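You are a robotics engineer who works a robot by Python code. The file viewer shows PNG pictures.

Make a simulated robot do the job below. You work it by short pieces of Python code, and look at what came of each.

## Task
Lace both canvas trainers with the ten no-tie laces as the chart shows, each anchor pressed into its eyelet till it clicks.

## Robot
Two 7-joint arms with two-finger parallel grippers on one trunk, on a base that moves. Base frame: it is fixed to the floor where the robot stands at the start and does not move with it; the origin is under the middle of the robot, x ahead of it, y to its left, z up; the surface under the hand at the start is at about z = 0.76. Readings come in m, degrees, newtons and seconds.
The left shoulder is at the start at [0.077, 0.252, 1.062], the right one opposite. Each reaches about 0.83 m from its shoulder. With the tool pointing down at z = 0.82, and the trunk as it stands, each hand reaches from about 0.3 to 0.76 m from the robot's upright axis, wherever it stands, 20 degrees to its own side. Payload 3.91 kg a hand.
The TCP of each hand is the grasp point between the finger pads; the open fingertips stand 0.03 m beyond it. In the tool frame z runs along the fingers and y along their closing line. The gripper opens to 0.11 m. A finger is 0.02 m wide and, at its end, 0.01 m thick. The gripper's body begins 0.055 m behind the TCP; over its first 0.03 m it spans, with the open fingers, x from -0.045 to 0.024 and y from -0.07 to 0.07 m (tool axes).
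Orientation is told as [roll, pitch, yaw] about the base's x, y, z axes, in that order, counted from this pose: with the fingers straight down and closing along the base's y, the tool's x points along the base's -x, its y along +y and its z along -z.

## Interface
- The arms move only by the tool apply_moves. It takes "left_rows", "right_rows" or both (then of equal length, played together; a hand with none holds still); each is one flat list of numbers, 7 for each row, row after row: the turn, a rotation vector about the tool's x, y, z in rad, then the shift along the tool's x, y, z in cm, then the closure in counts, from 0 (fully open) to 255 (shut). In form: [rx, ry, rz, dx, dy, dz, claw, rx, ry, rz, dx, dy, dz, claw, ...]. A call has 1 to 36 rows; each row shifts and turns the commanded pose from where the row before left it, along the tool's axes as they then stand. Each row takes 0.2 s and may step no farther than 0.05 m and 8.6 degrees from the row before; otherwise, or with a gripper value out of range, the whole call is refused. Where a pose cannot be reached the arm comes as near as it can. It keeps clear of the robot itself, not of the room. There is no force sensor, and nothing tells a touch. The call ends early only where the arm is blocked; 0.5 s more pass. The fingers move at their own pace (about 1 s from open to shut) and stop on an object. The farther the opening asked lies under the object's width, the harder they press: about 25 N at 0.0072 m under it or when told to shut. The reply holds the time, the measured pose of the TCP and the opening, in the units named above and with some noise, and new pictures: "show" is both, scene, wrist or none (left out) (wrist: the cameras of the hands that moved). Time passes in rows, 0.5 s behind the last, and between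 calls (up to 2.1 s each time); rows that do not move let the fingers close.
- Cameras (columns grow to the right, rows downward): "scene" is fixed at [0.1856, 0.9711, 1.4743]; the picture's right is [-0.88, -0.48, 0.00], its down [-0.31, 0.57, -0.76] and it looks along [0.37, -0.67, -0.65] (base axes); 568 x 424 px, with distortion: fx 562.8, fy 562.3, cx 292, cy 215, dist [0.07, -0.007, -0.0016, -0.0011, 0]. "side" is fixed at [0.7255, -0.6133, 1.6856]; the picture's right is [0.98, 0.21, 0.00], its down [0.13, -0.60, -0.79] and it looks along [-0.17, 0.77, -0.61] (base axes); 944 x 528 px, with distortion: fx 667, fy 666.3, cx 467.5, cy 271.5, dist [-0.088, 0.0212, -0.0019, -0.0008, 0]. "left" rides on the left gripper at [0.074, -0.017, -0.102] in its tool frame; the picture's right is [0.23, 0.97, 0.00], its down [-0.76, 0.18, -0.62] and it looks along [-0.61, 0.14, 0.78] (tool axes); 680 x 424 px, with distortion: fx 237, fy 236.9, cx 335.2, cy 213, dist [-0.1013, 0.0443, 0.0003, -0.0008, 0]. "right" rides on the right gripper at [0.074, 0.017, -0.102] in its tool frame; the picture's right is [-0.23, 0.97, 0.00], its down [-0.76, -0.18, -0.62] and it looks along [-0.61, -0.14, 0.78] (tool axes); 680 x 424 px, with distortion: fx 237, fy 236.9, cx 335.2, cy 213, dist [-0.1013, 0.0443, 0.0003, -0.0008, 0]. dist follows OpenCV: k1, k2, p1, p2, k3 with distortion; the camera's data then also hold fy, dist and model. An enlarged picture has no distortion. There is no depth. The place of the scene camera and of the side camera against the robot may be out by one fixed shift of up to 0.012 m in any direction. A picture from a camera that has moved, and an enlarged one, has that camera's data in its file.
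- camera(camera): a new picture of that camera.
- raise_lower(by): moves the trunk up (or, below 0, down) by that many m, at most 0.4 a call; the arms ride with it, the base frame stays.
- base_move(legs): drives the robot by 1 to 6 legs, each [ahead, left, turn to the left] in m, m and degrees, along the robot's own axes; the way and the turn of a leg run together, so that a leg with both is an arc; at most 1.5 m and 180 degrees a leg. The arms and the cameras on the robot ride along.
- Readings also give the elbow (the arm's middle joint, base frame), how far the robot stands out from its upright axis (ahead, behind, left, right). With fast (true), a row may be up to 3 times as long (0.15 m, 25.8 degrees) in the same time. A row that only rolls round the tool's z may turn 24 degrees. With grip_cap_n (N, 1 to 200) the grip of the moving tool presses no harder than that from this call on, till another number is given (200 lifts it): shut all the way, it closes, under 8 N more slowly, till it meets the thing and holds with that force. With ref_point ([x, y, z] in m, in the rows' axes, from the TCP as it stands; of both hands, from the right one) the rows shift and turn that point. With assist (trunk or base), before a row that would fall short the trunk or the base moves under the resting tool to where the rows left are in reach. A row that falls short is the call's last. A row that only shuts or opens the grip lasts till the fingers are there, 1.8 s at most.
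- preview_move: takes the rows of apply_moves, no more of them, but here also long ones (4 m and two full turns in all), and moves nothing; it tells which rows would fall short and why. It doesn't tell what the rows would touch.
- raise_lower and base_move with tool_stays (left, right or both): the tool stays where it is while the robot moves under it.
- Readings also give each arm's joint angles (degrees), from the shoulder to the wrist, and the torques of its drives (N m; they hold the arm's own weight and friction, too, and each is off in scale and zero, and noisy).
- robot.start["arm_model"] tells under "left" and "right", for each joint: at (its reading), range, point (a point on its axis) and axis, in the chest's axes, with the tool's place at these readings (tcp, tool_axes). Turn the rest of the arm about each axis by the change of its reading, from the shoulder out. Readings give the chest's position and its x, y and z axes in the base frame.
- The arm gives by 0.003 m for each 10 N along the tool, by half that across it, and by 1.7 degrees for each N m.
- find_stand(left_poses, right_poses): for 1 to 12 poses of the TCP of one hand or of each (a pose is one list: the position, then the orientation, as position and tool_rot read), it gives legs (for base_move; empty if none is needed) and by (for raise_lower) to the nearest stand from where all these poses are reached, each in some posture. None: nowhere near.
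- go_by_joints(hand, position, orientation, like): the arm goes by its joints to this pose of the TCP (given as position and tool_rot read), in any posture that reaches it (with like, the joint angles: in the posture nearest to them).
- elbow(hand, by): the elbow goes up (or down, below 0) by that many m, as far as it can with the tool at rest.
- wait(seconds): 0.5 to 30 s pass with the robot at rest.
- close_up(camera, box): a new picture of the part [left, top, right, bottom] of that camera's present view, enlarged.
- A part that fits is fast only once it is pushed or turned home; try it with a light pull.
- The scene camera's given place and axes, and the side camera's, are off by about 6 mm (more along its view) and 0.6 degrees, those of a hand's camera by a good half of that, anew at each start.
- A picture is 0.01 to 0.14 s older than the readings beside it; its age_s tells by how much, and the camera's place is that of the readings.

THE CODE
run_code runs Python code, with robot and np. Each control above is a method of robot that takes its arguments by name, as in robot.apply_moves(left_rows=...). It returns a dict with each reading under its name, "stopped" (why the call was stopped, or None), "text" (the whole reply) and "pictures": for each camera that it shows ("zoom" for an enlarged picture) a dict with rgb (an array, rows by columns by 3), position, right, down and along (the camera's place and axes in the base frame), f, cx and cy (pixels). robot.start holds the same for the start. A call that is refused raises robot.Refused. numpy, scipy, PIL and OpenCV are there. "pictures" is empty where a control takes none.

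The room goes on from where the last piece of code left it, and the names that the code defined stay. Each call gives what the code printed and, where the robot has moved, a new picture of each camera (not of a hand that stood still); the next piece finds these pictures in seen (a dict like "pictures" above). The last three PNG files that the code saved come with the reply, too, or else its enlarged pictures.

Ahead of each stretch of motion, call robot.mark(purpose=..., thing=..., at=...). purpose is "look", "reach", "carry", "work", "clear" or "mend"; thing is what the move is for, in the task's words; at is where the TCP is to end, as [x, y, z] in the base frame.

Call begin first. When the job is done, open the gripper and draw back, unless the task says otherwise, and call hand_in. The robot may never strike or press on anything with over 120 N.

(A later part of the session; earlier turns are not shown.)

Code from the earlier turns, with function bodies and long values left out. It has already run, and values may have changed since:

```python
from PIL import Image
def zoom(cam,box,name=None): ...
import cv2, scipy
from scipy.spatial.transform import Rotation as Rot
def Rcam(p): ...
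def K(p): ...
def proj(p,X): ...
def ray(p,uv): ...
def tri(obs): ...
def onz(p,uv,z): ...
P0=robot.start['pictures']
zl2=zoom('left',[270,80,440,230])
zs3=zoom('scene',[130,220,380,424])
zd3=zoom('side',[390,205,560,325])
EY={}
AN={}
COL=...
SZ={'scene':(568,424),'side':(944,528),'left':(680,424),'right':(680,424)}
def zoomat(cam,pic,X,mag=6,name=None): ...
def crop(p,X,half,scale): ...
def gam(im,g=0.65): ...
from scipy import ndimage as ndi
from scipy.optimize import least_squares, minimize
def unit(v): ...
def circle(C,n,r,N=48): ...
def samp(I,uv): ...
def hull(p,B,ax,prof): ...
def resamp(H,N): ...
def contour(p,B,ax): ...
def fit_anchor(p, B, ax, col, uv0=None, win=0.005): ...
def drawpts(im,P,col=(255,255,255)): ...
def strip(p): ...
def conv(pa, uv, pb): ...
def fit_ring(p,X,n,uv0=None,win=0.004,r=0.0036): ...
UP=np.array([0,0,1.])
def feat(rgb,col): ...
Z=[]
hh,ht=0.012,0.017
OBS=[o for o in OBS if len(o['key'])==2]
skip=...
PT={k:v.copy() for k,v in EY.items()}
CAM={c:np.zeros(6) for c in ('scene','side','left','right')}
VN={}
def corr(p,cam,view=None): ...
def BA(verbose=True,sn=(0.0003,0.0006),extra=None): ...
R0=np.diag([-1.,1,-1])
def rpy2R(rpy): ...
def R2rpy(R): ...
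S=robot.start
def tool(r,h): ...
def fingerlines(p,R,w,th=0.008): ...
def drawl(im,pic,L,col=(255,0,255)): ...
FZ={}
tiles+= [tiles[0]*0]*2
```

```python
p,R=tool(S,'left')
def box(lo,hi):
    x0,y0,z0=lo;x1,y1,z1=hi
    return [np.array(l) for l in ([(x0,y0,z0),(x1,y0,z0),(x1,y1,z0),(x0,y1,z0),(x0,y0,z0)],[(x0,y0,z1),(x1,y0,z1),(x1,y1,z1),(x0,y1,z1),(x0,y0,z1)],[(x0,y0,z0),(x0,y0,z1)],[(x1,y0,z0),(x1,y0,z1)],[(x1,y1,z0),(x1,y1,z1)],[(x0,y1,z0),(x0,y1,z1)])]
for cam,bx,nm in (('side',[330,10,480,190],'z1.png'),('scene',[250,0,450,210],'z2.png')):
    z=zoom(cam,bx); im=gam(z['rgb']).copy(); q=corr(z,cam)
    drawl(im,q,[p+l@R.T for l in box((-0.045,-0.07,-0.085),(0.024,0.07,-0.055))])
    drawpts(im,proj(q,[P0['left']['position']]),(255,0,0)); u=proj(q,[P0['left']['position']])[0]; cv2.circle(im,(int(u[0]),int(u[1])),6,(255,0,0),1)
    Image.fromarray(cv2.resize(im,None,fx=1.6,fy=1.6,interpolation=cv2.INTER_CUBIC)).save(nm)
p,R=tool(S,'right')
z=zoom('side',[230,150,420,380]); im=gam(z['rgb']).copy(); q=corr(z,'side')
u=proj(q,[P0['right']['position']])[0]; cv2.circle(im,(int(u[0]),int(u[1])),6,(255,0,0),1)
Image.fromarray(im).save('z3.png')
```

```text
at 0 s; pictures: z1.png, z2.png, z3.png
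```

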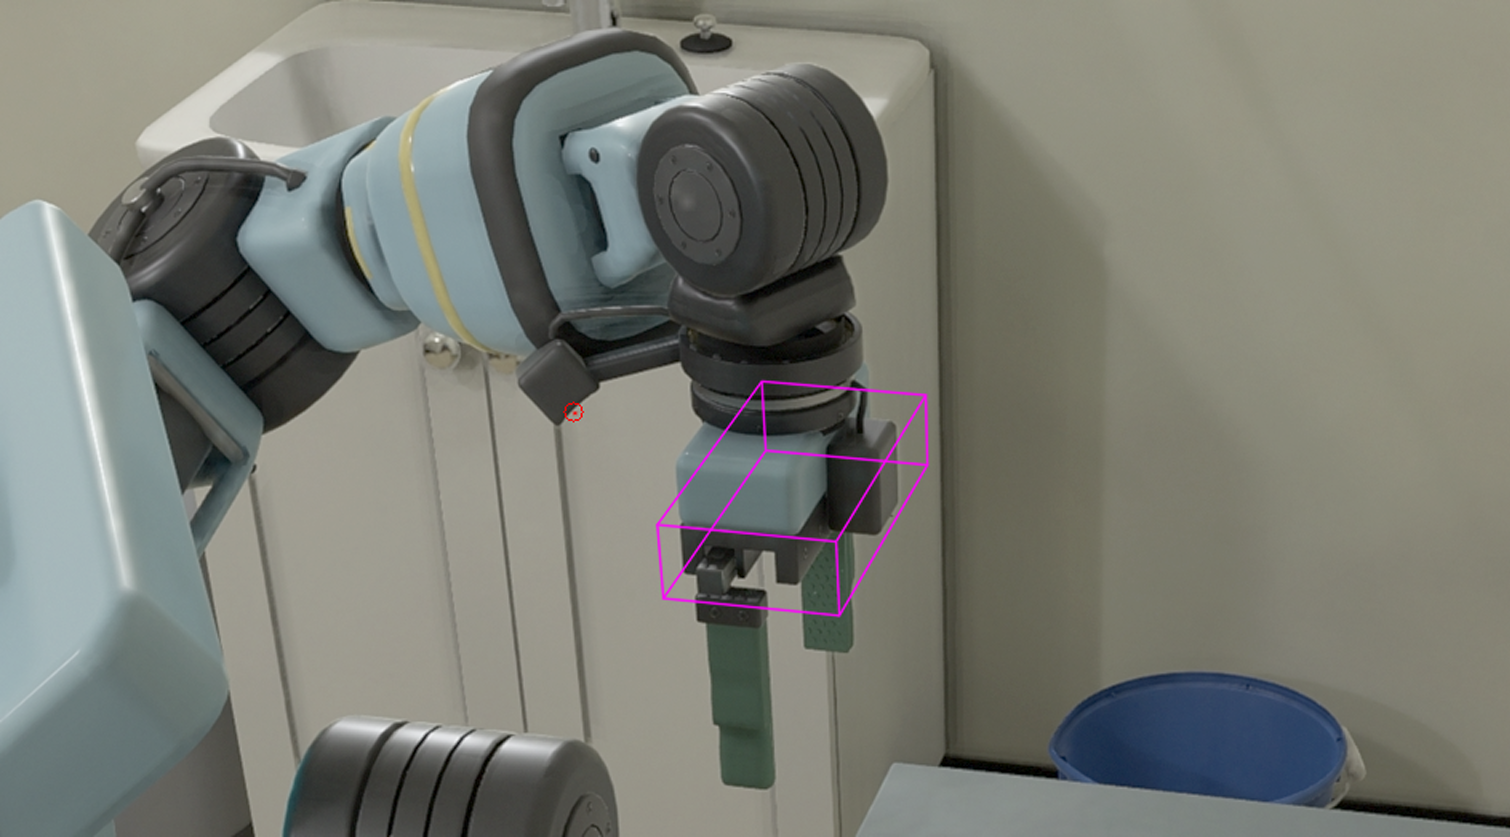

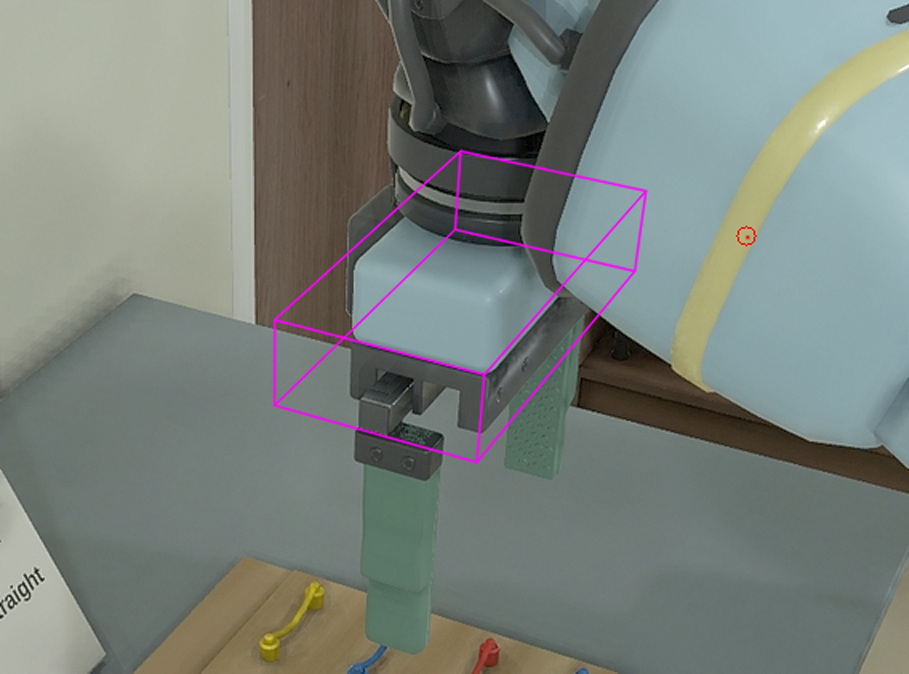

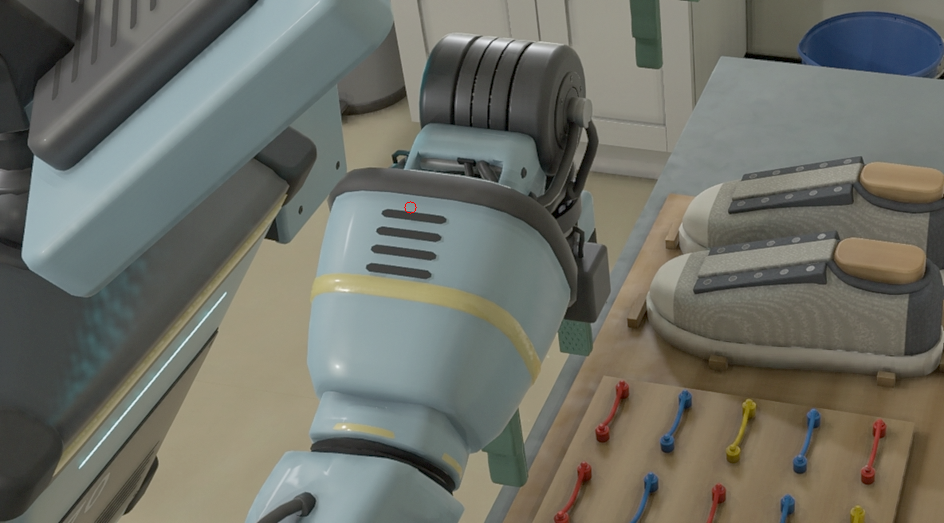

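```python
cs=corr(zs3,'scene');cd=corr(zd3,'side');cl=corr(zl2,'left')
print('tree A top centre',tri([(cs,(240,46)),(cd,(607,240))]))
print('tree B top centre',tri([(cs,(131,163)),(cd,(650,92))]))
print('facing AR top-heel corner',tri([(cs,(316,48)),(cd,(498,279))]))
print('tongue A heel-right corner',tri([(cs,(300,58)),(cd,(514,255)),(cl,(197,309))]))
print('tongue A toe-right corner',tri([(cs,(449,157)),(cd,(251,289)),(cl,(236,85))]))
c0=corr(P0['scene'],'scene');d0=corr(P0['side'],'side')
print('chart bottom right corner',tri([(c0,(243,205)),(d0,(551,384))]),'top right',tri([(c0,(163,66)),(d0,(658,287))]))
print('table edge',onz(d0,(434,175),0.757),onz(d0,(318,400),0.757),onz(c0,(500,157),0.757))
def Rv(h,th,psi=0,n=UP):
    # frame of a hand: outward lean th, turned psi about the anchor's axis n
    n=unit(n); ey=np.array([0,1.,0]); ex=unit(np.cross(ey,n)); ey=np.cross(n,ex)
    o=Rot.from_rotvec(n*np.radians(psi)).apply(ey)*(1 if h=='left' else -1); t=np.radians(th)
    z=-np.sin(t)*o-np.cos(t)*n; x=np.cos(t)*o-np.sin(t)*n
    return np.c_[x,np.cross(z,x),z]
def row(pa,Ra,pb,Rb,c): return list(Rot.from_matrix(Ra.T@Rb).as_rotvec())+list(100*Ra.T@(pb-pa))+[c]
CMD={h:tool(S,h) for h in('left','right')}
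def prevw(seq):
    rows={}
    for h in('left','right'):
        p,R=CMD[h]; rr=[]
        for s in seq:
            rr+=row(p,R,s[h][0],s[h][1],s[h][2]); p,R=s[h][:2]
        rows[h+'_rows']=[float(v) for v in rr]
    return robot.preview_move(**rows)
def pair(c,gap,tl,tr,psi=0,n=UP,cl=210):
    out={}
    for h,t,s in(('left',tl,1),('right',tr,-1)):
        R=Rv(h,t,psi,n); o=Rv('left',0,psi,n)[:,0]
        out[h]=(np.array(c)+s*o*gap/2-0.03*R[:,2],R,cl)
    return out
for tl,tr in((25,25),(20,20),(15,15),(10,30),(10,25)):
    r=prevw([pair([0.48,0.15,0.98],0.25,tl,tr),pair([0.48,0.0,0.9],0.15,tl,tr)]+[pair([0.48,0.0,0.86],g,tl,tr) for g in(0.1,0.08,0.07,0.06,0.05,0.04,0.03)])
    print(tl,tr,r['text'])
```

```text
tree A top centre (array([0.5757, 0.4531, 0.8827]), array([0.0015, 0.0015]))
tree B top centre (array([0.5767, 0.5817, 0.8818]), array([0.0008, 0.0008]))
facing AR top-heel corner (array([0.5301, 0.4222, 0.8757]), array([0.0019, 0.0019]))
tongue A heel-right corner (array([0.5339, 0.4387, 0.8776]), array([0.0018, 0.0024, 0.0007]))
tongue A toe-right corner (array([0.4093, 0.4386, 0.8377]), array([0.0013, 0.0009, 0.0014]))
chart bottom right corner (array([0.6986, 0.2484, 0.7629]), array([0.0021, 0.0021])) top right (array([0.8492, 0.2463, 1.0205]), array([0.0024, 0.0024]))
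table edge [0.289  0.9781 0.757 ] [0.2887 0.1251 0.757 ] [ 0.2918 -0.1705  0.757 ]
25 25 left hand would fall short: row 8, 9 (row 8: joint 2 at its end (1 is at the shoulder); short by 0.008 m and 0.0 degrees; another posture of the arm reaches the last pose; with assist the robot looks for a place from which the rows are in reach)
20 20 left hand would fall short: row 5, 6, 7, 8, 9 (row 5: joint 2 at its end (1 is at the shoulder); short by 0.009 m and 0.0 degrees; the last pose is in reach with the trunk moved by 0.05 m; with assist the robot looks for a place from which the rows are in reach)
15 15 left hand would fall short: row 3, 4, 5, 6, 7, 8, 9 (row 3: joint 2 at its end (1 is at the shoulder); short by 0.018 m and 0.0 degrees; the last pose is in reach with the trunk moved by 0.05 m; with assist the robot looks for a place from which the rows are in reach)
10 30 left hand would fall short: row 2, 3, 4, 5, 6, 7, 8, 9 (row 2: joint 2 at its end (1 is at the shoulder); short by 0.007 m and 0.0 degrees; the last pose is in reach with the trunk moved by 0.05 m; with assist the robot looks for a place from which the rows are in reach)
10 25 left hand would fall short: row 2, 3, 4, 5, 6, 7, 8, 9 (row 2: joint 2 at its end (1 is at the shoulder); short by 0.007 m and 0.0 degrees; the last pose is in reach with the trunk moved by 0.05 m; with assist the robot looks for a place from which the rows are in reach)
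at 0 s; pictures: scene, side
```

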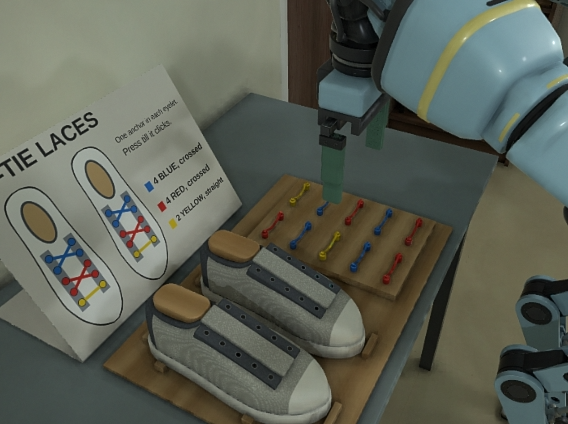

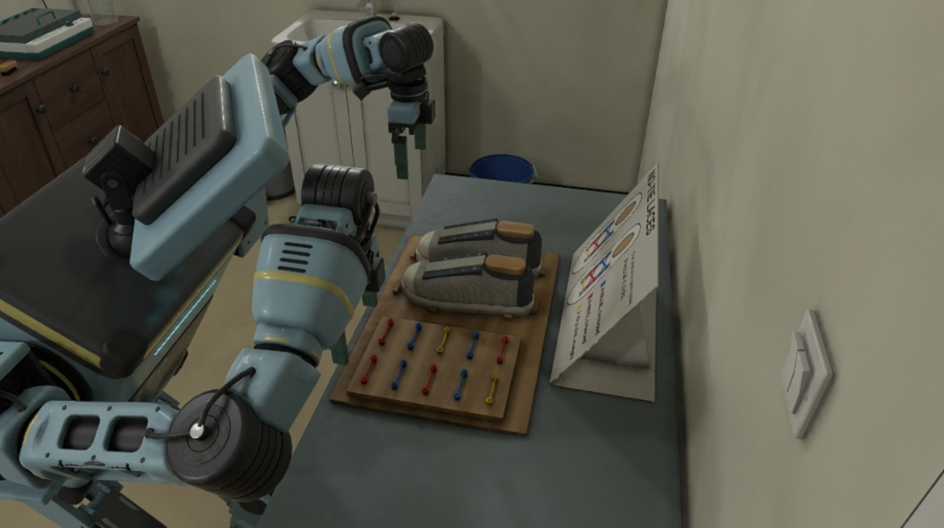

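```python
AM=S['arm_model']
def fkc(h,q,full=False):
    m=AM[h]; R=np.eye(3); t=np.zeros(3); pts=[];axs=[]
    for i in range(7):
        a=R@unit(m['axis'][i]); c=R@np.array(m['point'][i])+t; pts.append(c);axs.append(a)
        Ri=Rot.from_rotvec(a*np.radians(q[i]-m['at'][i])).as_matrix()
        R=Ri@R; t=Ri@(t-c)+c
    p=R@np.array(m['tcp'])+t; Rt=R@np.array(m['tool_axes']).T
    return (p,Rt,np.array(pts),np.array(axs))
def chest(r): return np.array(r['chest position']),np.array(r['chest axes']).T
cp,cR=chest(S)
for h in('left','right'):
    p,R,pts,axs=fkc(h,AM[h]['at']); print(cp+cR@p, R2rpy(cR@R)); print(cp+pts@cR.T)
def ik(h,pw,Rw,q0,ch,w_mid=0.0,iters=60):
    cp,cR=ch; p=cR.T@(pw-cp); R=cR.T@Rw; rg=np.array(AM[h]['range']); q=np.array(q0,float)
    for it in range(iters):
        pc,Rc,pts,axs=fkc(h,q)
        e=np.r_[p-pc,0.2*Rot.from_matrix(R@Rc.T).as_rotvec()]
        J=np.vstack([np.cross(axs,pc-pts).T,0.2*axs.T])
        Jp=J.T@np.linalg.inv(J@J.T+1e-5*np.eye(6)); dq=Jp@e
        if w_mid and it<iters-10:
            m=np.minimum(q-rg[:,0],rg[:,1]-q); g=np.where(q-rg[:,0]<rg[:,1]-q,1,-1)*np.exp(-np.clip(m,-5,200)/15)
            dq+=w_mid*(np.eye(7)-Jp@J)@g
        dq=np.degrees(dq); dq*=min(1,15/max(np.abs(dq).max(),1e-9)); q=np.clip(q+dq,rg[:,0],rg[:,1])
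    pc,Rc,pts,axs=fkc(h,q); err=np.linalg.norm(p-pc)+0.2*np.linalg.norm(Rot.from_matrix(R@Rc.T).as_rotvec())
    return q,err,np.minimum(q-rg[:,0],rg[:,1]-q),cp+pts@cR.T
nE=unit([-(0.8723-0.8413),0,0.5174-0.4211]);print(nE,np.degrees(np.arccos(nE[2])))
tests={'F0':pair([0.367,0.192,0.785],0.057,12,28),'F4':pair([0.6,0.192,0.785],0.057,12,28),'N0':pair([0.367,0.297,0.785],0.057,12,28),'N4':pair([0.6,0.297,0.785],0.057,12,28),
 'A0':pair([0.421,0.453,0.845],0.05,12,28,0,nE),'A3+':pair([0.505,0.453,0.872],0.056,12,28,27,nE),'A3-':pair([0.505,0.453,0.872],0.056,12,28,-27,nE),
 'B0':pair([0.421,0.582,0.845],0.05,12,28,0,nE),'B1+':pair([0.457,0.582,0.857],0.056,12,28,27,nE),'B1-':pair([0.457,0.582,0.857],0.056,12,28,-27,nE),'B3+':pair([0.505,0.582,0.872],0.056,12,28,27,nE),'B3-':pair([0.505,0.582,0.872],0.056,12,28,-27,nE)}
for off in ([0,0.39,0],):
    ch=(cp+off,cR)
    for k,t in tests.items():
        for h in('left','right'):
            q,err,m,pts=ik(h,t[h][0],t[h][1],AM[h]['at'],ch,0.5)
            print(k,h,q.round(0),round(err,4),m.min().round(0),m.argmin()+1,'elbow',pts[3].round(2),'wrist',pts[5].round(2))
```

```text
[0.3889 0.4559 1.1089] [ 0.0104 -0.0079  0.0687]
[[0.0777 0.1823 1.0625]
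 [0.0777 0.2523 1.0625]
 [0.0808 0.345  1.0996]
 [0.1149 0.5556 1.1977]
 [0.2077 0.5411 1.2395]
 [0.3889 0.4558 1.2989]
 [0.3889 0.4558 1.244 ]]
[0.4322 0.0175 1.0798] [-0.0354  0.0079 -0.0049]
[[ 0.0777 -0.1817  1.0625]
 [ 0.0777 -0.2517  1.0625]
 [ 0.1755 -0.2617  1.0801]
 [ 0.4041 -0.2581  1.1339]
 [ 0.4331 -0.1715  1.1812]
 [ 0.4322  0.0176  1.2699]
 [ 0.4322  0.0176  1.2148]]
[-0.3064  0.      0.9519] 17.843922358304216
F0 left [-61. 147.  82. 114.  78. -73.  27.] 0.392 0.0 2 elbow [0.37 0.8  1.04] wrist [0.45 0.5  1.  ]
F0 right [ 85.  76. -67. 133.  92. -64. -39.] 0.0 11.0 4 elbow [ 0.17 -0.18  1.01] wrist [0.37 0.06 0.98]
F4 left [-59. 147.  81.  76.  93. -69. -11.] 0.485 0.0 2 elbow [0.37 0.8  1.05] wrist [0.61 0.61 1.  ]
F4 right [105.  45. -76.  78. 102. -75. -62.] 0.0 40.0 6 elbow [ 0.32 -0.08  0.99] wrist [0.6  0.06 0.98]
N0 left [-61. 147.  82. 119.  79. -72.  18.] 0.2174 0.0 2 elbow [0.37 0.8  1.04] wrist [0.42 0.5  1.  ]
N0 right [ 95.  57. -78. 135.  80. -65. -16.] 0.0 9.0 4 elbow [ 0.26 -0.13  0.98] wrist [0.37 0.17 0.98]
N4 left [-59. 147.  81.  77.  96. -69. -22.] 0.3345 0.0 2 elbow [0.37 0.8  1.05] wrist [0.61 0.61 1.  ]
N4 right [106.  35. -78.  80.  97. -71. -50.] 0.0 44.0 6 elbow [ 0.36 -0.03  0.99] wrist [0.6  0.17 0.98]
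A0 left [-41. 143.  70. 135.  72. -64.  11.] 0.0 4.0 2 elbow [0.35 0.82 1.13] wrist [0.36 0.52 1.05]
A0 right [113.  26. -87. 127.  61. -69.   9.] 0.0 17.0 4 elbow [0.39 0.02 1.01] wrist [0.36 0.32 1.03]
A3+ left [-41. 144.  72. 124.  73. -65.  29.] 0.0 3.0 2 elbow [0.35 0.81 1.14] wrist [0.41 0.52 1.07]
A3+ right [118.  21. -83.  97.  89. -71. -45.] 0.0 44.0 2 elbow [0.4  0.05 1.04] wrist [0.5  0.34 1.08]
A3- left [-41. 146.  74. 111.  91. -66. -41.] 0.0 1.0 2 elbow [0.36 0.8  1.14] wrist [0.47 0.52 1.09]
A3- right [115.  24. -87. 121.  51. -71.  33.] 0.0 23.0 4 elbow [0.39 0.03 1.02] wrist [0.39 0.34 1.04]
B0 left [-23. 120.  48. 140.  77. -54. -12.] 0.0 4.0 4 elbow [0.24 0.92 1.15] wrist [0.36 0.65 1.05]
B0 right [115.   3. -90. 108.  59. -69.  14.] 0.0 26.0 2 elbow [0.41 0.15 1.02] wrist [0.36 0.45 1.03]
B1+ left [-24. 121.  49. 139.  70. -55.  19.] 0.0 5.0 4 elbow [0.25 0.92 1.15] wrist [0.36 0.65 1.05]
B1+ right [119.   1. -87.  89.  84. -68. -33.] 0.0 24.0 2 elbow [0.41 0.16 1.04] wrist [0.45 0.47 1.06]
B1- left [-27. 125.  55. 126.  92. -58. -51.] 0.0 18.0 4 elbow [0.27 0.9  1.16] wrist [0.42 0.65 1.07]
B1- right [117.   1. -92. 109.  47. -75.  46.] 0.0 24.0 2 elbow [0.41 0.16 1.03] wrist [0.34 0.47 1.02]
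B3+ left [-26. 124.  54. 129.  78. -54.  11.] 0.0 15.0 4 elbow [0.26 0.91 1.15] wrist [0.41 0.65 1.07]
B3+ right [120.  -1. -85.  78.  88. -69. -43.] 0.0 22.0 2 elbow [0.41 0.17 1.05] wrist [0.5  0.47 1.08]
B3- left [-30. 129.  60. 115.  97. -60. -59.] 0.0 18.0 2 elbow [0.29 0.89 1.16] wrist [0.47 0.65 1.09]
B3- right [117.   2. -89. 102.  51. -72.  38.] 0.0 25.0 2 elbow [0.41 0.16 1.03] wrist [0.39 0.47 1.04]
at 0 s; pictures: none, as the robot has not moved
```

```python
for tl,tr in((20,20),(15,15),(12,28),(10,25),(10,20),(10,35)):
    r=prevw([pair([0.48,0.22,0.98],0.25,tl,tr),pair([0.48,0.18,0.95],0.15,tl,tr)]+[pair([0.48,0.18,0.93],g,tl,tr) for g in(0.1,0.08,0.07,0.06,0.05,0.04,0.03,0.02,0.0)])
    print(tl,tr,r['text'])
LP=[list(map(float,np.r_[t['left'][0],R2rpy(t['left'][1])])) for t in tests.values()]
RP=[list(map(float,np.r_[t['right'][0],R2rpy(t['right'][1])])) for t in tests.values()]
r=robot.find_stand(left_poses=LP,right_poses=RP);print(r['text'])
```

```text
20 20 every row is in reach
15 15 every row is in reach
12 28 every row is in reach
10 25 every row is in reach
10 20 every row is in reach
10 35 every row is in reach
legs: [[0.075, 0.225, 0.0], [0.0, 0.0, 15.0]]
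by: 0.1
at 0 s; pictures: scene, side
```

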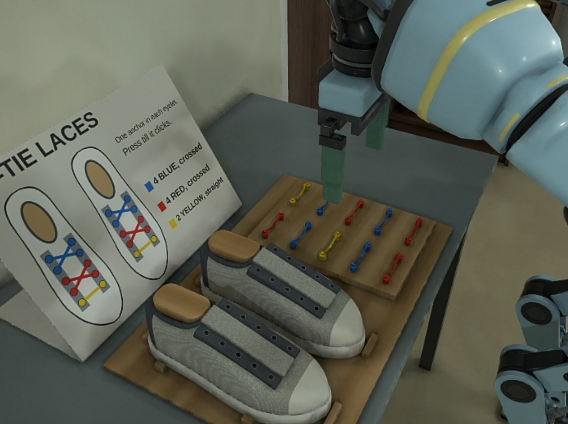

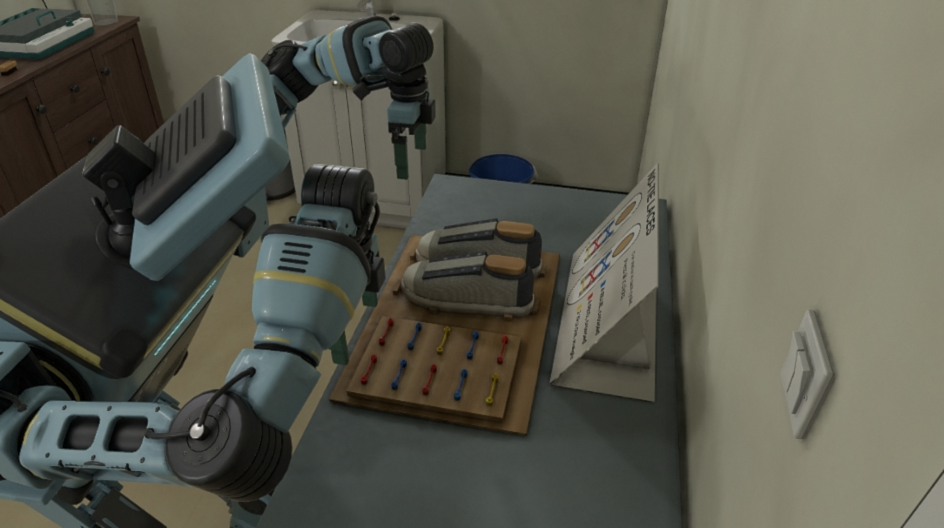

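```python
tests={'F0':pair([0.367,0.192,0.785],0.057,15,30),'F4':pair([0.6,0.192,0.785],0.057,15,30),'N0':pair([0.367,0.297,0.785],0.057,15,30),'N4':pair([0.6,0.297,0.785],0.057,6,38),
 'A0':pair([0.421,0.453,0.845],0.05,15,30,0,nE),'A3+':pair([0.505,0.453,0.872],0.056,15,30,17,nE),'A3-':pair([0.505,0.453,0.872],0.056,15,30,-17,nE),
 'B0':pair([0.421,0.582,0.845],0.05,15,30,0,nE),'B1+':pair([0.457,0.582,0.857],0.056,15,30,17,nE),'B3+':pair([0.505,0.582,0.872],0.056,15,30,17,nE),'B3-':pair([0.505,0.582,0.872],0.056,15,30,-17,nE)}
q0={'left':[105,40,-76,90,90,-70,-40],'right':[105,40,-76,90,90,-70,-40]}
for off in ([0,0.38,0],[-0.04,0.38,0],[0,0.38,0.1],[-0.04,0.38,0.1]):
    ch=(cp+off,cR);print(off)
    for k,t in tests.items():
        s=k
        for h in('left','right'):
            q,err,m,pts=ik(h,t[h][0],t[h][1],q0[h],ch,0.5)
            s+=f' | {q.round(0)} e{err:.3f} m{m.min():.0f}(j{m.argmin()+1}) el{pts[3].round(2)}'
        print(s)
Image.fromarray(gam(zoom('scene',[0,60,250,350])['rgb'])).save('z1.png')
Image.fromarray(gam(zoom('side',[540,155,680,400])['rgb'])).save('z2.png')
Image.fromarray(gam(zoom('right',[540,160,680,350])['rgb'])).save('z3.png')
```

```text
[0, 0.38, 0]
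F0 | [114.  -3. -93.  99.  78. -74.  13.] e0.000 m20(j2) el[0.4  0.58 1.01] | [ 88.  75. -71. 133.  93. -61. -39.] e0.000 m11(j4) el[ 0.18 -0.19  1.01]
F4 | [114. -20. -87.  29.  91. -75. -43.] e0.000 m3(j2) el[0.38 0.49 1.02] | [105.  45. -76.  78. 104. -73. -62.] e0.000 m42(j6) el[ 0.32 -0.09  0.99]
N0 | [114.  15. -94. 117.  77. -73.  13.] e0.000 m27(j4) el[0.4  0.69 1.02] | [ 96.  57. -79. 135.  79. -63. -16.] e0.000 m9(j4) el[ 0.27 -0.13  0.97]
N4 | [117.  -2. -92.  54.  90. -80. -34.] e0.000 m21(j2) el[0.41 0.59 1.03] | [100.  36. -73.  79. 103. -67. -56.] e0.000 m48(j6) el[ 0.35 -0.04  0.96]
A0 | [118.  44. -89. 136.  68. -77.   2.] e0.000 m8(j4) el[0.34 0.84 1.04] | [111.  26. -86. 126.  59. -68.   8.] e0.000 m18(j4) el[0.38 0.01 1.  ]
A3+ | [119.  42. -86. 124.  69. -76.   9.] e0.000 m20(j4) el[0.34 0.83 1.05] | [116.  23. -82. 102.  84. -67. -33.] e0.000 m42(j4) el[0.39 0.03 1.03]
A3- | [122.  40. -86. 114.  82. -76. -34.] e0.000 m30(j4) el[0.35 0.82 1.06] | [112.  25. -83. 118.  56. -68.  18.] e0.000 m26(j4) el[0.39 0.01 1.01]
B0 | [105.  71. -75. 139.  75. -73. -23.] e0.000 m5(j4) el[0.21 0.94 1.03] | [114.   3. -89. 107.  58. -68.  13.] e0.000 m26(j2) el[0.41 0.14 1.01]
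B1+ | [106.  69. -74. 137.  72. -72.  -7.] e0.000 m7(j4) el[0.22 0.93 1.03] | [117.   3. -86.  94.  76. -65. -19.] e0.000 m26(j2) el[0.41 0.14 1.03]
B3+ | [110.  64. -75. 127.  75. -73. -12.] e0.000 m17(j4) el[0.25 0.92 1.03] | [118.   1. -85.  83.  82. -65. -29.] e0.000 m24(j2) el[0.41 0.15 1.04]
B3- | [116.  59. -79. 117.  87. -77. -52.] e0.000 m27(j4) el[0.27 0.9  1.05] | [115.   3. -87.  99.  54. -67.  23.] e0.000 m26(j2) el[0.41 0.14 1.02]
[-0.04, 0.38, 0]
F0 | [114.  -3. -93.  92.  80. -73.   5.] e0.000 m20(j2) el[0.36 0.59 1.01] | [ 91.  70. -72. 125.  95. -63. -42.] e0.000 m19(j4) el[ 0.16 -0.18  1.  ]
F4 | [114. -23. -82.   9.  90. -76. -55.] e0.080 m0(j2) el[0.33 0.47 1.03] | [107.  38. -77.  64. 105. -76. -69.] e0.000 m39(j6) el[ 0.31 -0.05  0.99]
N0 | [114.  15. -93. 110.  80. -73.   5.] e0.000 m34(j4) el[0.36 0.69 1.02] | [ 97.  54. -78. 127.  84. -63. -21.] e0.000 m17(j4) el[ 0.24 -0.12  0.98]
N4 | [116. -12. -89.  31.  89. -82. -47.] e0.000 m11(j2) el[0.36 0.54 1.03] | [103.  29. -72.  65. 105. -70. -63.] e0.000 m45(j6) el[ 0.33 -0.01  0.97]
A0 | [117.  43. -87. 128.  70. -75.  -5.] e0.000 m16(j4) el[0.3  0.84 1.04] | [110.  26. -84. 119.  63. -66.   0.] e0.000 m25(j4) el[0.34 0.01 1.  ]
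A3+ | [118.  40. -85. 116.  71. -74.   2.] e0.000 m28(j4) el[0.31 0.82 1.05] | [116.  20. -81.  92.  86. -67. -41.] e0.000 m43(j2) el[0.36 0.04 1.03]
A3- | [121.  37. -85. 105.  83. -76. -40.] e0.000 m39(j4) el[0.32 0.81 1.06] | [112.  24. -82. 110.  59. -65.  11.] e0.000 m34(j4) el[0.35 0.02 1.01]
B0 | [107.  66. -76. 131.  76. -73. -27.] e0.000 m13(j4) el[0.19 0.93 1.03] | [113.   3. -87. 100.  61. -66.   6.] e0.000 m26(j2) el[0.37 0.14 1.01]
B1+ | [108.  65. -75. 129.  73. -72. -11.] e0.000 m15(j4) el[0.2  0.92 1.03] | [117.   2. -85.  85.  80. -65. -28.] e0.000 m25(j2) el[0.37 0.15 1.03]
B3+ | [111.  60. -76. 118.  77. -72. -16.] e0.000 m26(j4) el[0.23 0.91 1.03] | [118.  -1. -84.  73.  86. -65. -38.] e0.000 m22(j2) el[0.37 0.16 1.04]
B3- | [117.  55. -80. 107.  87. -77. -57.] e0.000 m37(j4) el[0.25 0.89 1.05] | [115.   2. -86.  91.  57. -64.  16.] e0.000 m25(j2) el[0.37 0.14 1.02]
[0, 0.38, 0.1]
F0 | [ 97.  -3. -95.  92.  63. -73.   7.] e0.000 m20(j2) el[0.38 0.59 1.02] | [ 77.  70. -76. 124.  82. -52. -44.] e0.000 m20(j4) el[ 0.18 -0.18  1.07]
F4 | [104. -23. -83.  10.  84. -67. -54.] e0.081 m0(j2) el[0.36 0.47 1.07] | [ 94.  40. -75.  70. 100. -67. -70.] e0.000 m48(j6) el[ 0.32 -0.06  1.04]
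N0 | [ 99.  15. -96. 110.  62. -72.   7.] e0.000 m34(j4) el[0.38 0.69 1.03] | [ 82.  54. -81. 126.  68. -56. -22.] e0.000 m18(j4) el[ 0.25 -0.12  1.02]
N4 | [105.  -6. -90.  44.  80. -75. -39.] e0.000 m17(j2) el[0.39 0.57 1.07] | [ 91.  31. -72.  69. 100. -62. -66.] e0.000 m53(j6) el[ 0.34 -0.02  1.02]
A0 | [101.  44. -91. 132.  50. -73.  -1.] e0.000 m12(j4) el[0.32 0.84 1.07] | [ 94.  26. -88. 121.  44. -65.   2.] e0.000 m23(j4) el[0.35 0.01 1.02]
A3+ | [104.  42. -87. 122.  54. -71.   8.] e0.000 m22(j4) el[0.33 0.83 1.08] | [104.  22. -84.  99.  73. -62. -36.] e0.000 m45(j4) el[0.38 0.03 1.07]
A3- | [108.  39. -88. 112.  69. -71. -34.] e0.000 m32(j4) el[0.35 0.82 1.1 ] | [ 97.  25. -85. 114.  42. -64.  14.] e0.000 m30(j4) el[0.36 0.02 1.03]
B0 | [ 90.  69. -79. 135.  58. -64. -23.] e0.000 m9(j4) el[0.21 0.93 1.09] | [ 97.   3. -90. 102.  43. -66.   7.] e0.000 m26(j2) el[0.38 0.14 1.02]
B1+ | [ 90.  67. -78. 133.  55. -63.  -6.] e0.000 m11(j4) el[0.21 0.93 1.09] | [103.   2. -88.  90.  64. -62. -23.] e0.000 m25(j2) el[0.39 0.14 1.06]
B3+ | [ 96.  63. -77. 124.  61. -64. -12.] e0.000 m20(j4) el[0.24 0.92 1.09] | [106.   1. -87.  80.  72. -61. -32.] e0.000 m24(j2) el[0.4  0.15 1.07]
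B3- | [102.  58. -80. 115.  75. -69. -53.] e0.000 m29(j4) el[0.27 0.9  1.1 ] | [100.   3. -88.  95.  41. -64.  19.] e0.000 m26(j2) el[0.39 0.14 1.04]
[-0.04, 0.38, 0.1]
F0 | [ 98.  -3. -93.  85.  66. -72.   0.] e0.000 m20(j2) el[0.34 0.58 1.03] | [ 80.  66. -75. 117.  86. -54. -47.] e0.000 m27(j4) el[ 0.16 -0.16  1.06]
F4 | [104. -23. -83.   7.  85. -68. -57.] e0.096 m0(j2) el[0.32 0.47 1.07] | [ 97.  32. -74.  54. 101. -70. -77.] e0.000 m45(j6) el[ 0.31 -0.03  1.04]
N0 | [100.  15. -94. 103.  66. -71.   0.] e0.000 m38(j2) el[0.34 0.69 1.03] | [ 85.  51. -80. 118.  73. -56. -28.] e0.000 m26(j4) el[ 0.23 -0.11  1.02]
N4 | [106. -23. -83.   5.  81. -74. -62.] e0.011 m0(j2) el[0.32 0.47 1.08] | [ 94.  24. -71.  54. 102. -66. -74.] e0.000 m47(j2) el[0.32 0.02 1.02]
A0 | [101.  42. -89. 124.  54. -71.  -7.] e0.000 m20(j4) el[0.29 0.83 1.07] | [ 96.  25. -86. 114.  49. -62.  -4.] e0.000 m30(j4) el[0.32 0.01 1.02]
A3+ | [104.  39. -86. 113.  57. -69.   2.] e0.000 m31(j4) el[0.3  0.82 1.08] | [105.  20. -83.  90.  77. -61. -44.] e0.000 m43(j2) el[0.35 0.04 1.07]
A3- | [109.  36. -86. 103.  72. -70. -41.] e0.000 m41(j4) el[0.32 0.81 1.1 ] | [ 98.  24. -83. 106.  46. -60.   8.] e0.000 m38(j4) el[0.33 0.02 1.04]
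B0 | [ 92.  65. -79. 127.  62. -64. -28.] e0.000 m17(j4) el[0.19 0.92 1.08] | [ 98.   3. -88.  96.  48. -63.   1.] e0.000 m26(j2) el[0.34 0.14 1.03]
B1+ | [ 93.  63. -78. 125.  59. -63. -11.] e0.000 m19(j4) el[0.19 0.92 1.08] | [104.   1. -87.  81.  69. -60. -31.] e0.000 m24(j2) el[0.36 0.15 1.06]
B3+ | [ 98.  59. -78. 116.  64. -63. -17.] e0.000 m28(j4) el[0.22 0.9  1.09] | [107.  -2. -86.  70.  76. -60. -41.] e0.000 m21(j2) el[0.36 0.17 1.08]
B3- | [104.  54. -80. 106.  77. -68. -58.] e0.000 m38(j4) el[0.25 0.88 1.1 ] | [101.   2. -87.  87.  45. -60.  13.] e0.000 m25(j2) el[0.35 0.15 1.04]
at 0 s; pictures: z1.png, z2.png, z3.png
```

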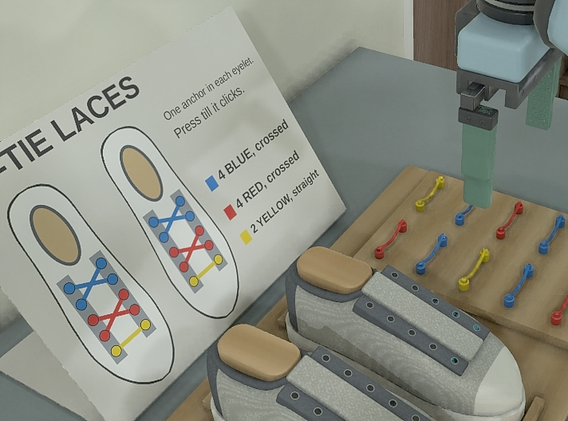

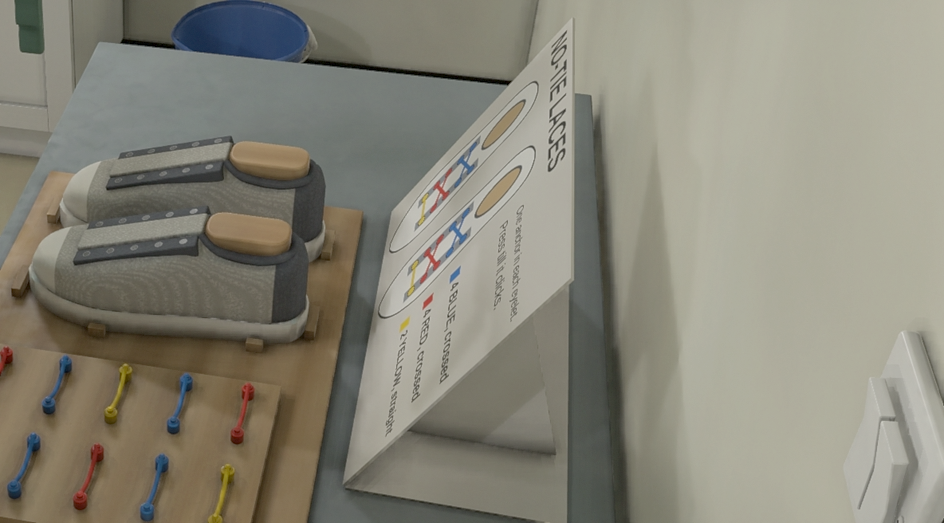

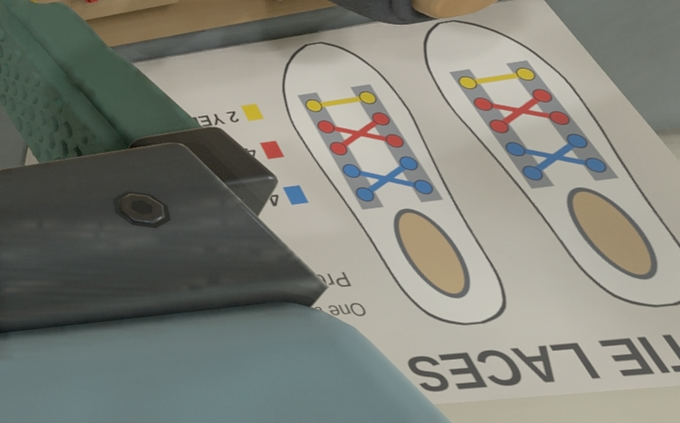

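```python
ch=(cp+[0,0.335,0],cR)
for k,t in tests.items():
    s=k
    for h in('left','right'):
        q,err,m,pts=ik(h,t[h][0],t[h][1],q0[h],ch,0.5)
        s+=f' | {q.round(0)} e{err:.3f} m{m.min():.0f}(j{m.argmin()+1}) el{pts[3].round(2)}'
    print(s)
robot.mark(purpose='reach',thing='first blue lace',at=[0.425,0.22,0.81])
r=robot.base_move(legs=[[0.0,0.337,0.0]]);print(r['text'])
last=r
```

```text
F0 | [114.   4. -94. 107.  77. -73.  14.] e0.000 m27(j2) el[0.41 0.58 1.01] | [ 91.  68. -74. 135.  87. -62. -28.] e0.000 m9(j4) el[ 0.21 -0.21  0.99]
F4 | [114.  -8. -88.  47.  91. -75. -36.] e0.000 m15(j2) el[0.4  0.51 1.02] | [105.  41. -77.  80. 102. -71. -57.] e0.000 m44(j6) el[ 0.34 -0.11  0.99]
N0 | [114.  23. -94. 123.  77. -73.  11.] e0.000 m21(j4) el[0.39 0.69 1.01] | [ 98.  48. -82. 133.  75. -64.  -7.] e0.000 m11(j4) el[ 0.3  -0.14  0.97]
N4 | [117.   6. -93.  63.  91. -80. -33.] e0.000 m29(j2) el[0.41 0.59 1.03] | [101.  31. -74.  78. 100. -65. -52.] e0.000 m50(j6) el[ 0.36 -0.06  0.96]
A0 | [115.  54. -85. 139.  70. -76.  -6.] e0.000 m5(j4) el[0.3  0.84 1.04] | [112.  17. -88. 120.  58. -68.  11.] e0.000 m24(j4) el[0.4  0.01 1.01]
A3+ | [117.  50. -83. 126.  71. -75.   2.] e0.000 m18(j4) el[0.31 0.82 1.04] | [117.  15. -83.  96.  82. -67. -31.] e0.000 m38(j2) el[0.41 0.02 1.03]
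A3- | [120.  47. -84. 116.  83. -77. -39.] e0.000 m28(j4) el[0.33 0.81 1.06] | [114.  17. -85. 112.  55. -68.  21.] e0.000 m32(j4) el[0.4  0.01 1.02]
B0 | [100.  79. -70. 137.  79. -70. -33.] e0.000 m7(j4) el[0.17 0.91 1.04] | [114.  -5. -89.  99.  58. -67.  13.] e0.000 m18(j2) el[0.4  0.14 1.02]
B1+ | [101.  77. -69. 135.  76. -69. -16.] e0.000 m9(j4) el[0.18 0.91 1.04] | [117.  -5. -87.  85.  77. -65. -20.] e0.000 m18(j2) el[0.41 0.14 1.04]
B3+ | [106.  71. -71. 126.  79. -72. -20.] e0.000 m18(j4) el[0.21 0.89 1.03] | [119.  -7. -86.  74.  83. -64. -31.] e0.000 m16(j2) el[0.4  0.15 1.05]
B3- | [114.  65. -76. 115.  89. -77. -59.] e0.000 m29(j4) el[0.24 0.88 1.05] | [116.  -5. -88.  90.  55. -66.  23.] e0.000 m18(j2) el[0.4  0.14 1.03]
time_s: 3.4
left_position: [0.3879, 0.7928, 1.1069]
left_tool_rot: [0.0, 0.0, 0.1]
left_width: 0.1101
left_joint angles: [27.6, 111.9, 29.8, 104.3, 118.4, -106.6, 25.3]
left_joint torques: [7.64, 13.82, 5.73, -2.05, 0.11, 0.2, 0.05]
left_elbow: [0.1146, 0.8935, 1.1971]
right_position: [0.432, 0.3539, 1.079]
right_tool_rot: [-0.1, 0.1, 0.0]
right_width: 0.1098
right_joint angles: [132.4, 5.8, -65.3, 91.2, 101.8, -115.2, 90.3]
right_joint torques: [12.53, 1.71, 8.38, -0.51, 0.07, -0.05, 0.01]
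right_elbow: [0.4029, 0.0771, 1.1368]
trunk travel left (down, up): [-0.325, 0.189]
robot x, y, heading: [0.0037, 0.3372, 0.0]
stands out: [0.489, 0.311, 0.631, 0.324]
chest position: [0.0607, 0.3365, 1.0736]
chest axes: [[0.8457, -0.0007, -0.5337], [0.0005, 1.0, -0.0005], [0.5337, 0.0001, 0.8457]]
at 3 s; pictures: scene, right, left, side
```

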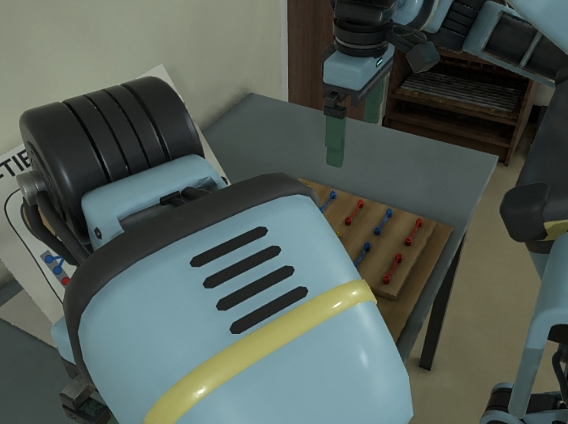

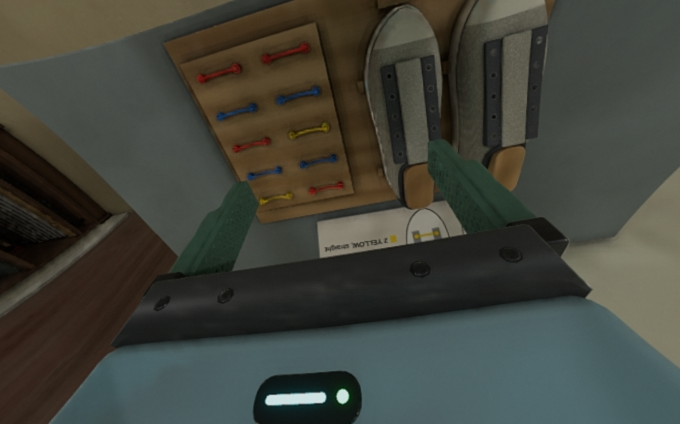

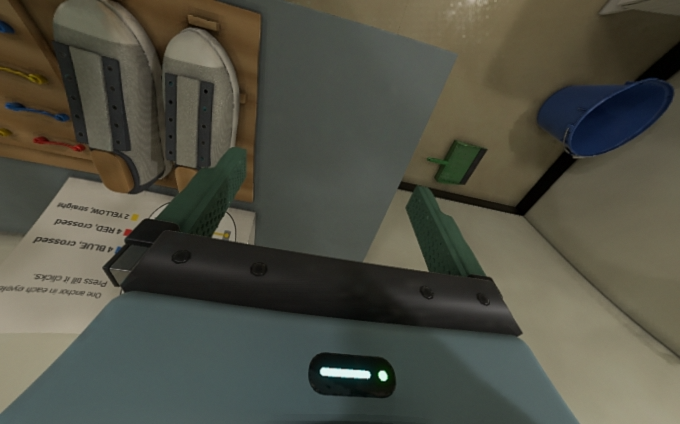

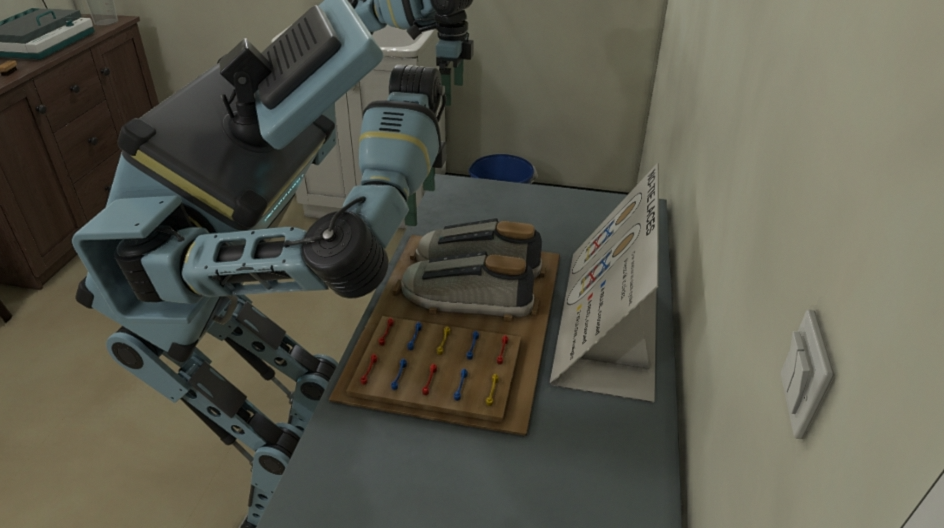

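```python
import time
VIEW=[0]; LOG=[]
def logcam(r,pics):
    for h in('left','right'):
        if h in pics:
            p,R=tool(r,h); q=pics[h]; LOG.append((h,R.T@(q['position']-p),Rcam(q)@R))
logcam(S,P0)
def fresh(cam): return robot.camera(camera=cam)['pictures'][cam]
GONE=set(); FILLED=set()
def survey(cam,keys,mag=5,win=0.003,show=None,minring=0.25,minok=0.7,pic=None):
    VIEW[0]+=1; v=VIEW[0]; pic=pic or fresh(cam); q=corr(pic,cam); tiles=[]; W,H=SZ[cam]; n=0; zs=[]
    for k in keys:
        if k in GONE or k in FILLED: continue
        X=PT[k]; c=Rcam(q)@(X-q['position'])
        if c[2]<0.05 or np.hypot(c[0],c[1])/c[2]>1.5: continue
        u=proj(q,X)[0]
        if not(8<u[0]<W-8 and 8<u[1]<H-8): continue
        z=None
        for zz in zs:
            uu=proj(corr(zz,cam),X)[0]; m=0.022*zz['f']/c[2]
            if m<uu[0]<W-m and m<uu[1]<H-m: z=zz;break
        if z is None:
            z=zoomat(cam,q,X,min(mag,H/(0.06*q['f']/c[2]))); zs.append(z)
        zq=corr(z,cam); sc=z['f']/c[2]
        if len(k)==2:
            uv,s,rr=fit_ring(zq,X,nE,win=win); good=s>minring; Pc=proj(zq,circle(X,nE,0.005,16))
        else:
            uv,s,dr,sd=fit_anchor(zq,X,UP,COL[k[:2]],win=win); good=s>minok; Pc=contour(zq,X,UP)[0][::3]
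        d=uv-proj(zq,X)[0]
        if good: OBS.append(dict(cam=cam,view=v,pic=strip(z),key=k,uv=uv,s=s)); n+=1
        im=gam(z['rgb']).copy(); drawpts(im,Pc+d,(255,255,255) if good else (255,0,255)); h=0.016*sc; cc=Pc.mean(0)+d; s_=60/h
        t=cv2.warpAffine(im,np.array([[s_,0,-(cc[0]-h)*s_],[0,s_,-(cc[1]-h)*s_]]),(120,120))
        cv2.putText(t,''.join(map(str,k))+' %.2f'%s,(2,11),0,0.4,(255,255,255));cv2.putText(t,'%.1f %.1f'%tuple(d/sc*1000),(2,116),0,0.4,(255,255,255)); tiles.append(t)
    print(cam,'view',v,'good',n,'of',len(tiles))
    return tiles
def sheet(tiles,name,n=10):
    tiles=list(tiles)
    while len(tiles)%n: tiles.append(tiles[0]*0)
    Image.fromarray(np.vstack([np.hstack(tiles[i:i+n]) for i in range(0,len(tiles),n)])).save(name)
logcam(last,seen)
for l in LOG: print(l[0],l[1],l[2][0],l[2][2])
t0=time.time()
T=survey('right',sorted(PT,key=str),win=0.006)+survey('left',sorted(PT,key=str),win=0.006)
sheet(T,'z1.png');print(time.time()-t0)
```

```text
left [ 0.0731 -0.0161 -0.1023] [0.2256 0.9742 0.0009] [-0.6072  0.1399  0.7821]
right [ 0.0732  0.0183 -0.1031] [-0.2257  0.9742 -0.0021] [-0.6091 -0.1394  0.7808]
left [ 0.0734 -0.0174 -0.1037] [0.2256 0.9742 0.0007] [-0.6071  0.14    0.7822]
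right [ 0.0742  0.0174 -0.1012] [-0.2285  0.9735 -0.0004] [-0.6069 -0.1421  0.7819]
right view 1 good 38 of 40
left view 2 good 26 of 26
31.559882164001465
at 3 s; pictures: z1.png
```

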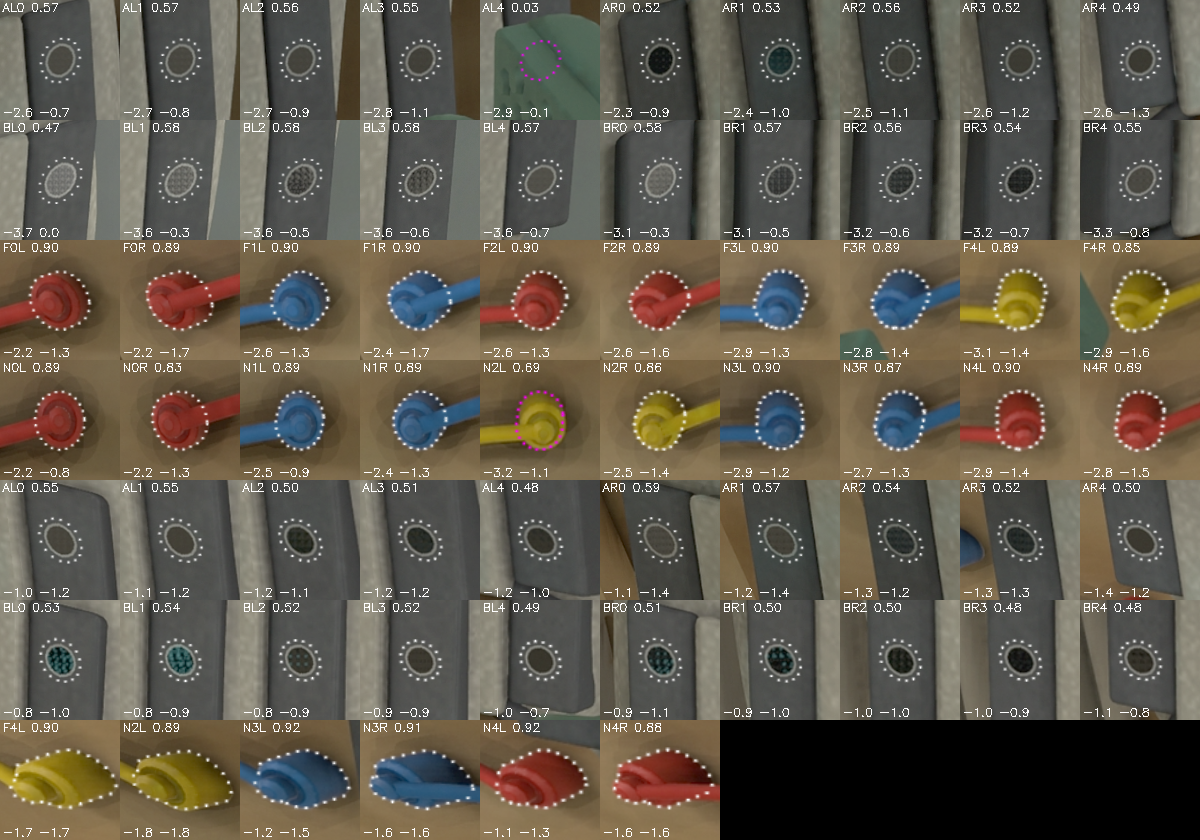

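```python
t0=time.time()
r=BA(sn=(0.0005,0.001));print(time.time()-t0)
for v in VN: print(v,np.degrees(VN[v][:3]).round(3),(VN[v][3:]*1000).round(2))
for k in [('AR',0),('AL',4),('BL',0),('BL',4),('F',0,'R'),('F',4,'R'),('N',0,'L'),('N',4,'L')]: print(k,PT[k])
CMD={h:tool(last,h) for h in('left','right')}
ch=chest(last)
t=pair([0.425,0.30,0.96],0.16,15,30)
for h in('left','right'):
    q,err,m,pts=ik(h,t[h][0],t[h][1],q0[h],ch,0.5);print(h,t[h][0],R2rpy(t[h][1]),q.round(0),err,pts[3])
# joint-space way of the left arm
qa=np.array(last['left_joint angles'])
for tgt in ([0.43,0.50,0.98],[0.43,0.42,0.98]):
    qb,err,m,pts=ik('left',np.array(tgt),Rv('left',15),q0['left'],ch,0.5);print(qb.round(0),err)
    for s in np.linspace(0,1,9):
        p,R,pts,_=fkc('left',qa+(qb-qa)*s); print(round(s,2),ch[0]+ch[1]@p,(ch[1]@R)[:,2].round(2),'elbow',(ch[0]+ch[1]@pts[3]).round(2))
Image.fromarray(seen['side']['rgb'][:8,:8]).save('z1.png')
```

```text
scene rot [0.49 0.05 0.05] t [-4.5  1.4 18.4] sd [0.1  0.11 0.12] [2. 2. 2.] rms 0.06 39
side rot [ 0.07  0.13 -0.03] t [-1.   5.2  3.6] sd [0.09 0.12 0.13] [2.8 2.7 2.6] rms 0.04 40
left rot [-0.06  0.07 -0.21] t [ 2.2 -1.  -5.1] sd [0.15 0.09 0.09] [1.7 1.7 1.7] rms 0.05 62
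right rot [ 0.08 -0.14 -0.12] t [0.5 1.7 3.2] sd [0.15 0.09 0.09] [1.7 1.7 1.7] rms 0.06 52
pt sd [2.02 1.83 1.89]
0.568291187286377
('left', 0) [ 0.    -0.009  0.036] [ 0.25  0.16 -0.43]
('right', 0) [ 0.017 -0.086  0.004] [-0.26 -0.33  0.38]
('left', 2) [-0.004  0.014 -0.049] [-0.16 -0.19  0.23]
('right', 1) [-0.012  0.077 -0.012] [ 0.28  0.4  -0.25]
('AR', 0) [0.4202 0.4272 0.8421]
('AL', 4) [0.5162 0.477  0.873 ]
('BL', 0) [0.4206 0.6058 0.8417]
('BL', 4) [0.5165 0.6058 0.8726]
('F', 0, 'R') [0.3668 0.1633 0.7826]
('F', 4, 'R') [0.5985 0.1628 0.782 ]
('N', 0, 'L') [0.3672 0.3252 0.7825]
('N', 4, 'L') [0.5987 0.3247 0.7817]
left [0.425  0.3878 0.989 ] [  0. -15. -90.] [133.  31. -82. 115. 105. -83.  -5.] 5.319664727201475e-16 [0.3714 0.7366 1.1218]
right [0.425 0.205 0.986] [  0. -30.  90.] [120.  52. -71. 123. 108. -77. -18.] 2.4852102903720375e-16 [ 0.3043 -0.1608  1.0645]
[131.  51. -81. 121. 107. -86. -18.] 3.65720932834752e-16
0.0 [0.3888 0.7918 1.1094] [-0.  0. -1.] elbow [0.12 0.89 1.2 ]
0.12 [0.3795 0.8105 1.0746] [ 0.04 -0.12 -0.99] elbow [0.09 0.91 1.16]
0.25 [0.3832 0.8046 1.0367] [ 0.06 -0.24 -0.97] elbow [0.09 0.92 1.11]
0.38 [0.398  0.7752 1.0046] [ 0.07 -0.34 -0.94] elbow [0.11 0.92 1.07]
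0.5 [0.4176 0.7265 0.9843] [ 0.06 -0.42 -0.91] elbow [0.14 0.92 1.04]
0.62 [0.4343 0.6657 0.9764] [ 0.03 -0.46 -0.89] elbow [0.19 0.9  1.03]
0.75 [0.442  0.6016 0.9772] [-0.   -0.44 -0.9 ] elbow [0.23 0.88 1.03]
0.88 [0.4393 0.5435 0.9802] [-0.02 -0.38 -0.93] elbow [0.28 0.86 1.06]
1.0 [0.43 0.5  0.98] [ 0.   -0.26 -0.97] elbow [0.31 0.83 1.1 ]
[132.  37. -82. 117. 105. -83.  -8.] 5.856074589431119e-16
0.0 [0.3888 0.7918 1.1094] [-0.  0. -1.] elbow [0.12 0.89 1.2 ]
0.12 [0.3826 0.8119 1.0686] [ 0.05 -0.15 -0.99] elbow [0.09 0.91 1.15]
0.25 [0.3923 0.8011 1.0255] [ 0.08 -0.29 -0.95] elbow [0.1  0.92 1.09]
0.38 [0.4144 0.7609 0.9916] [ 0.08 -0.41 -0.91] elbow [0.13 0.92 1.04]
0.5 [0.4397 0.6971 0.9741] [ 0.05 -0.5  -0.86] elbow [0.17 0.91 1.01]
0.62 [0.4572 0.6194 0.9723] [ 0.01 -0.53 -0.85] elbow [0.23 0.88 1.  ]
0.75 [0.4599 0.5396 0.9789] [-0.03 -0.5  -0.86] elbow [0.28 0.85 1.02]
0.88 [0.4481 0.4697 0.9838] [-0.04 -0.41 -0.91] elbow [0.33 0.81 1.06]
1.0 [0.43 0.42 0.98] [ 0.   -0.26 -0.97] elbow [0.36 0.76 1.11]
at 3 s; pictures: z1.png
```

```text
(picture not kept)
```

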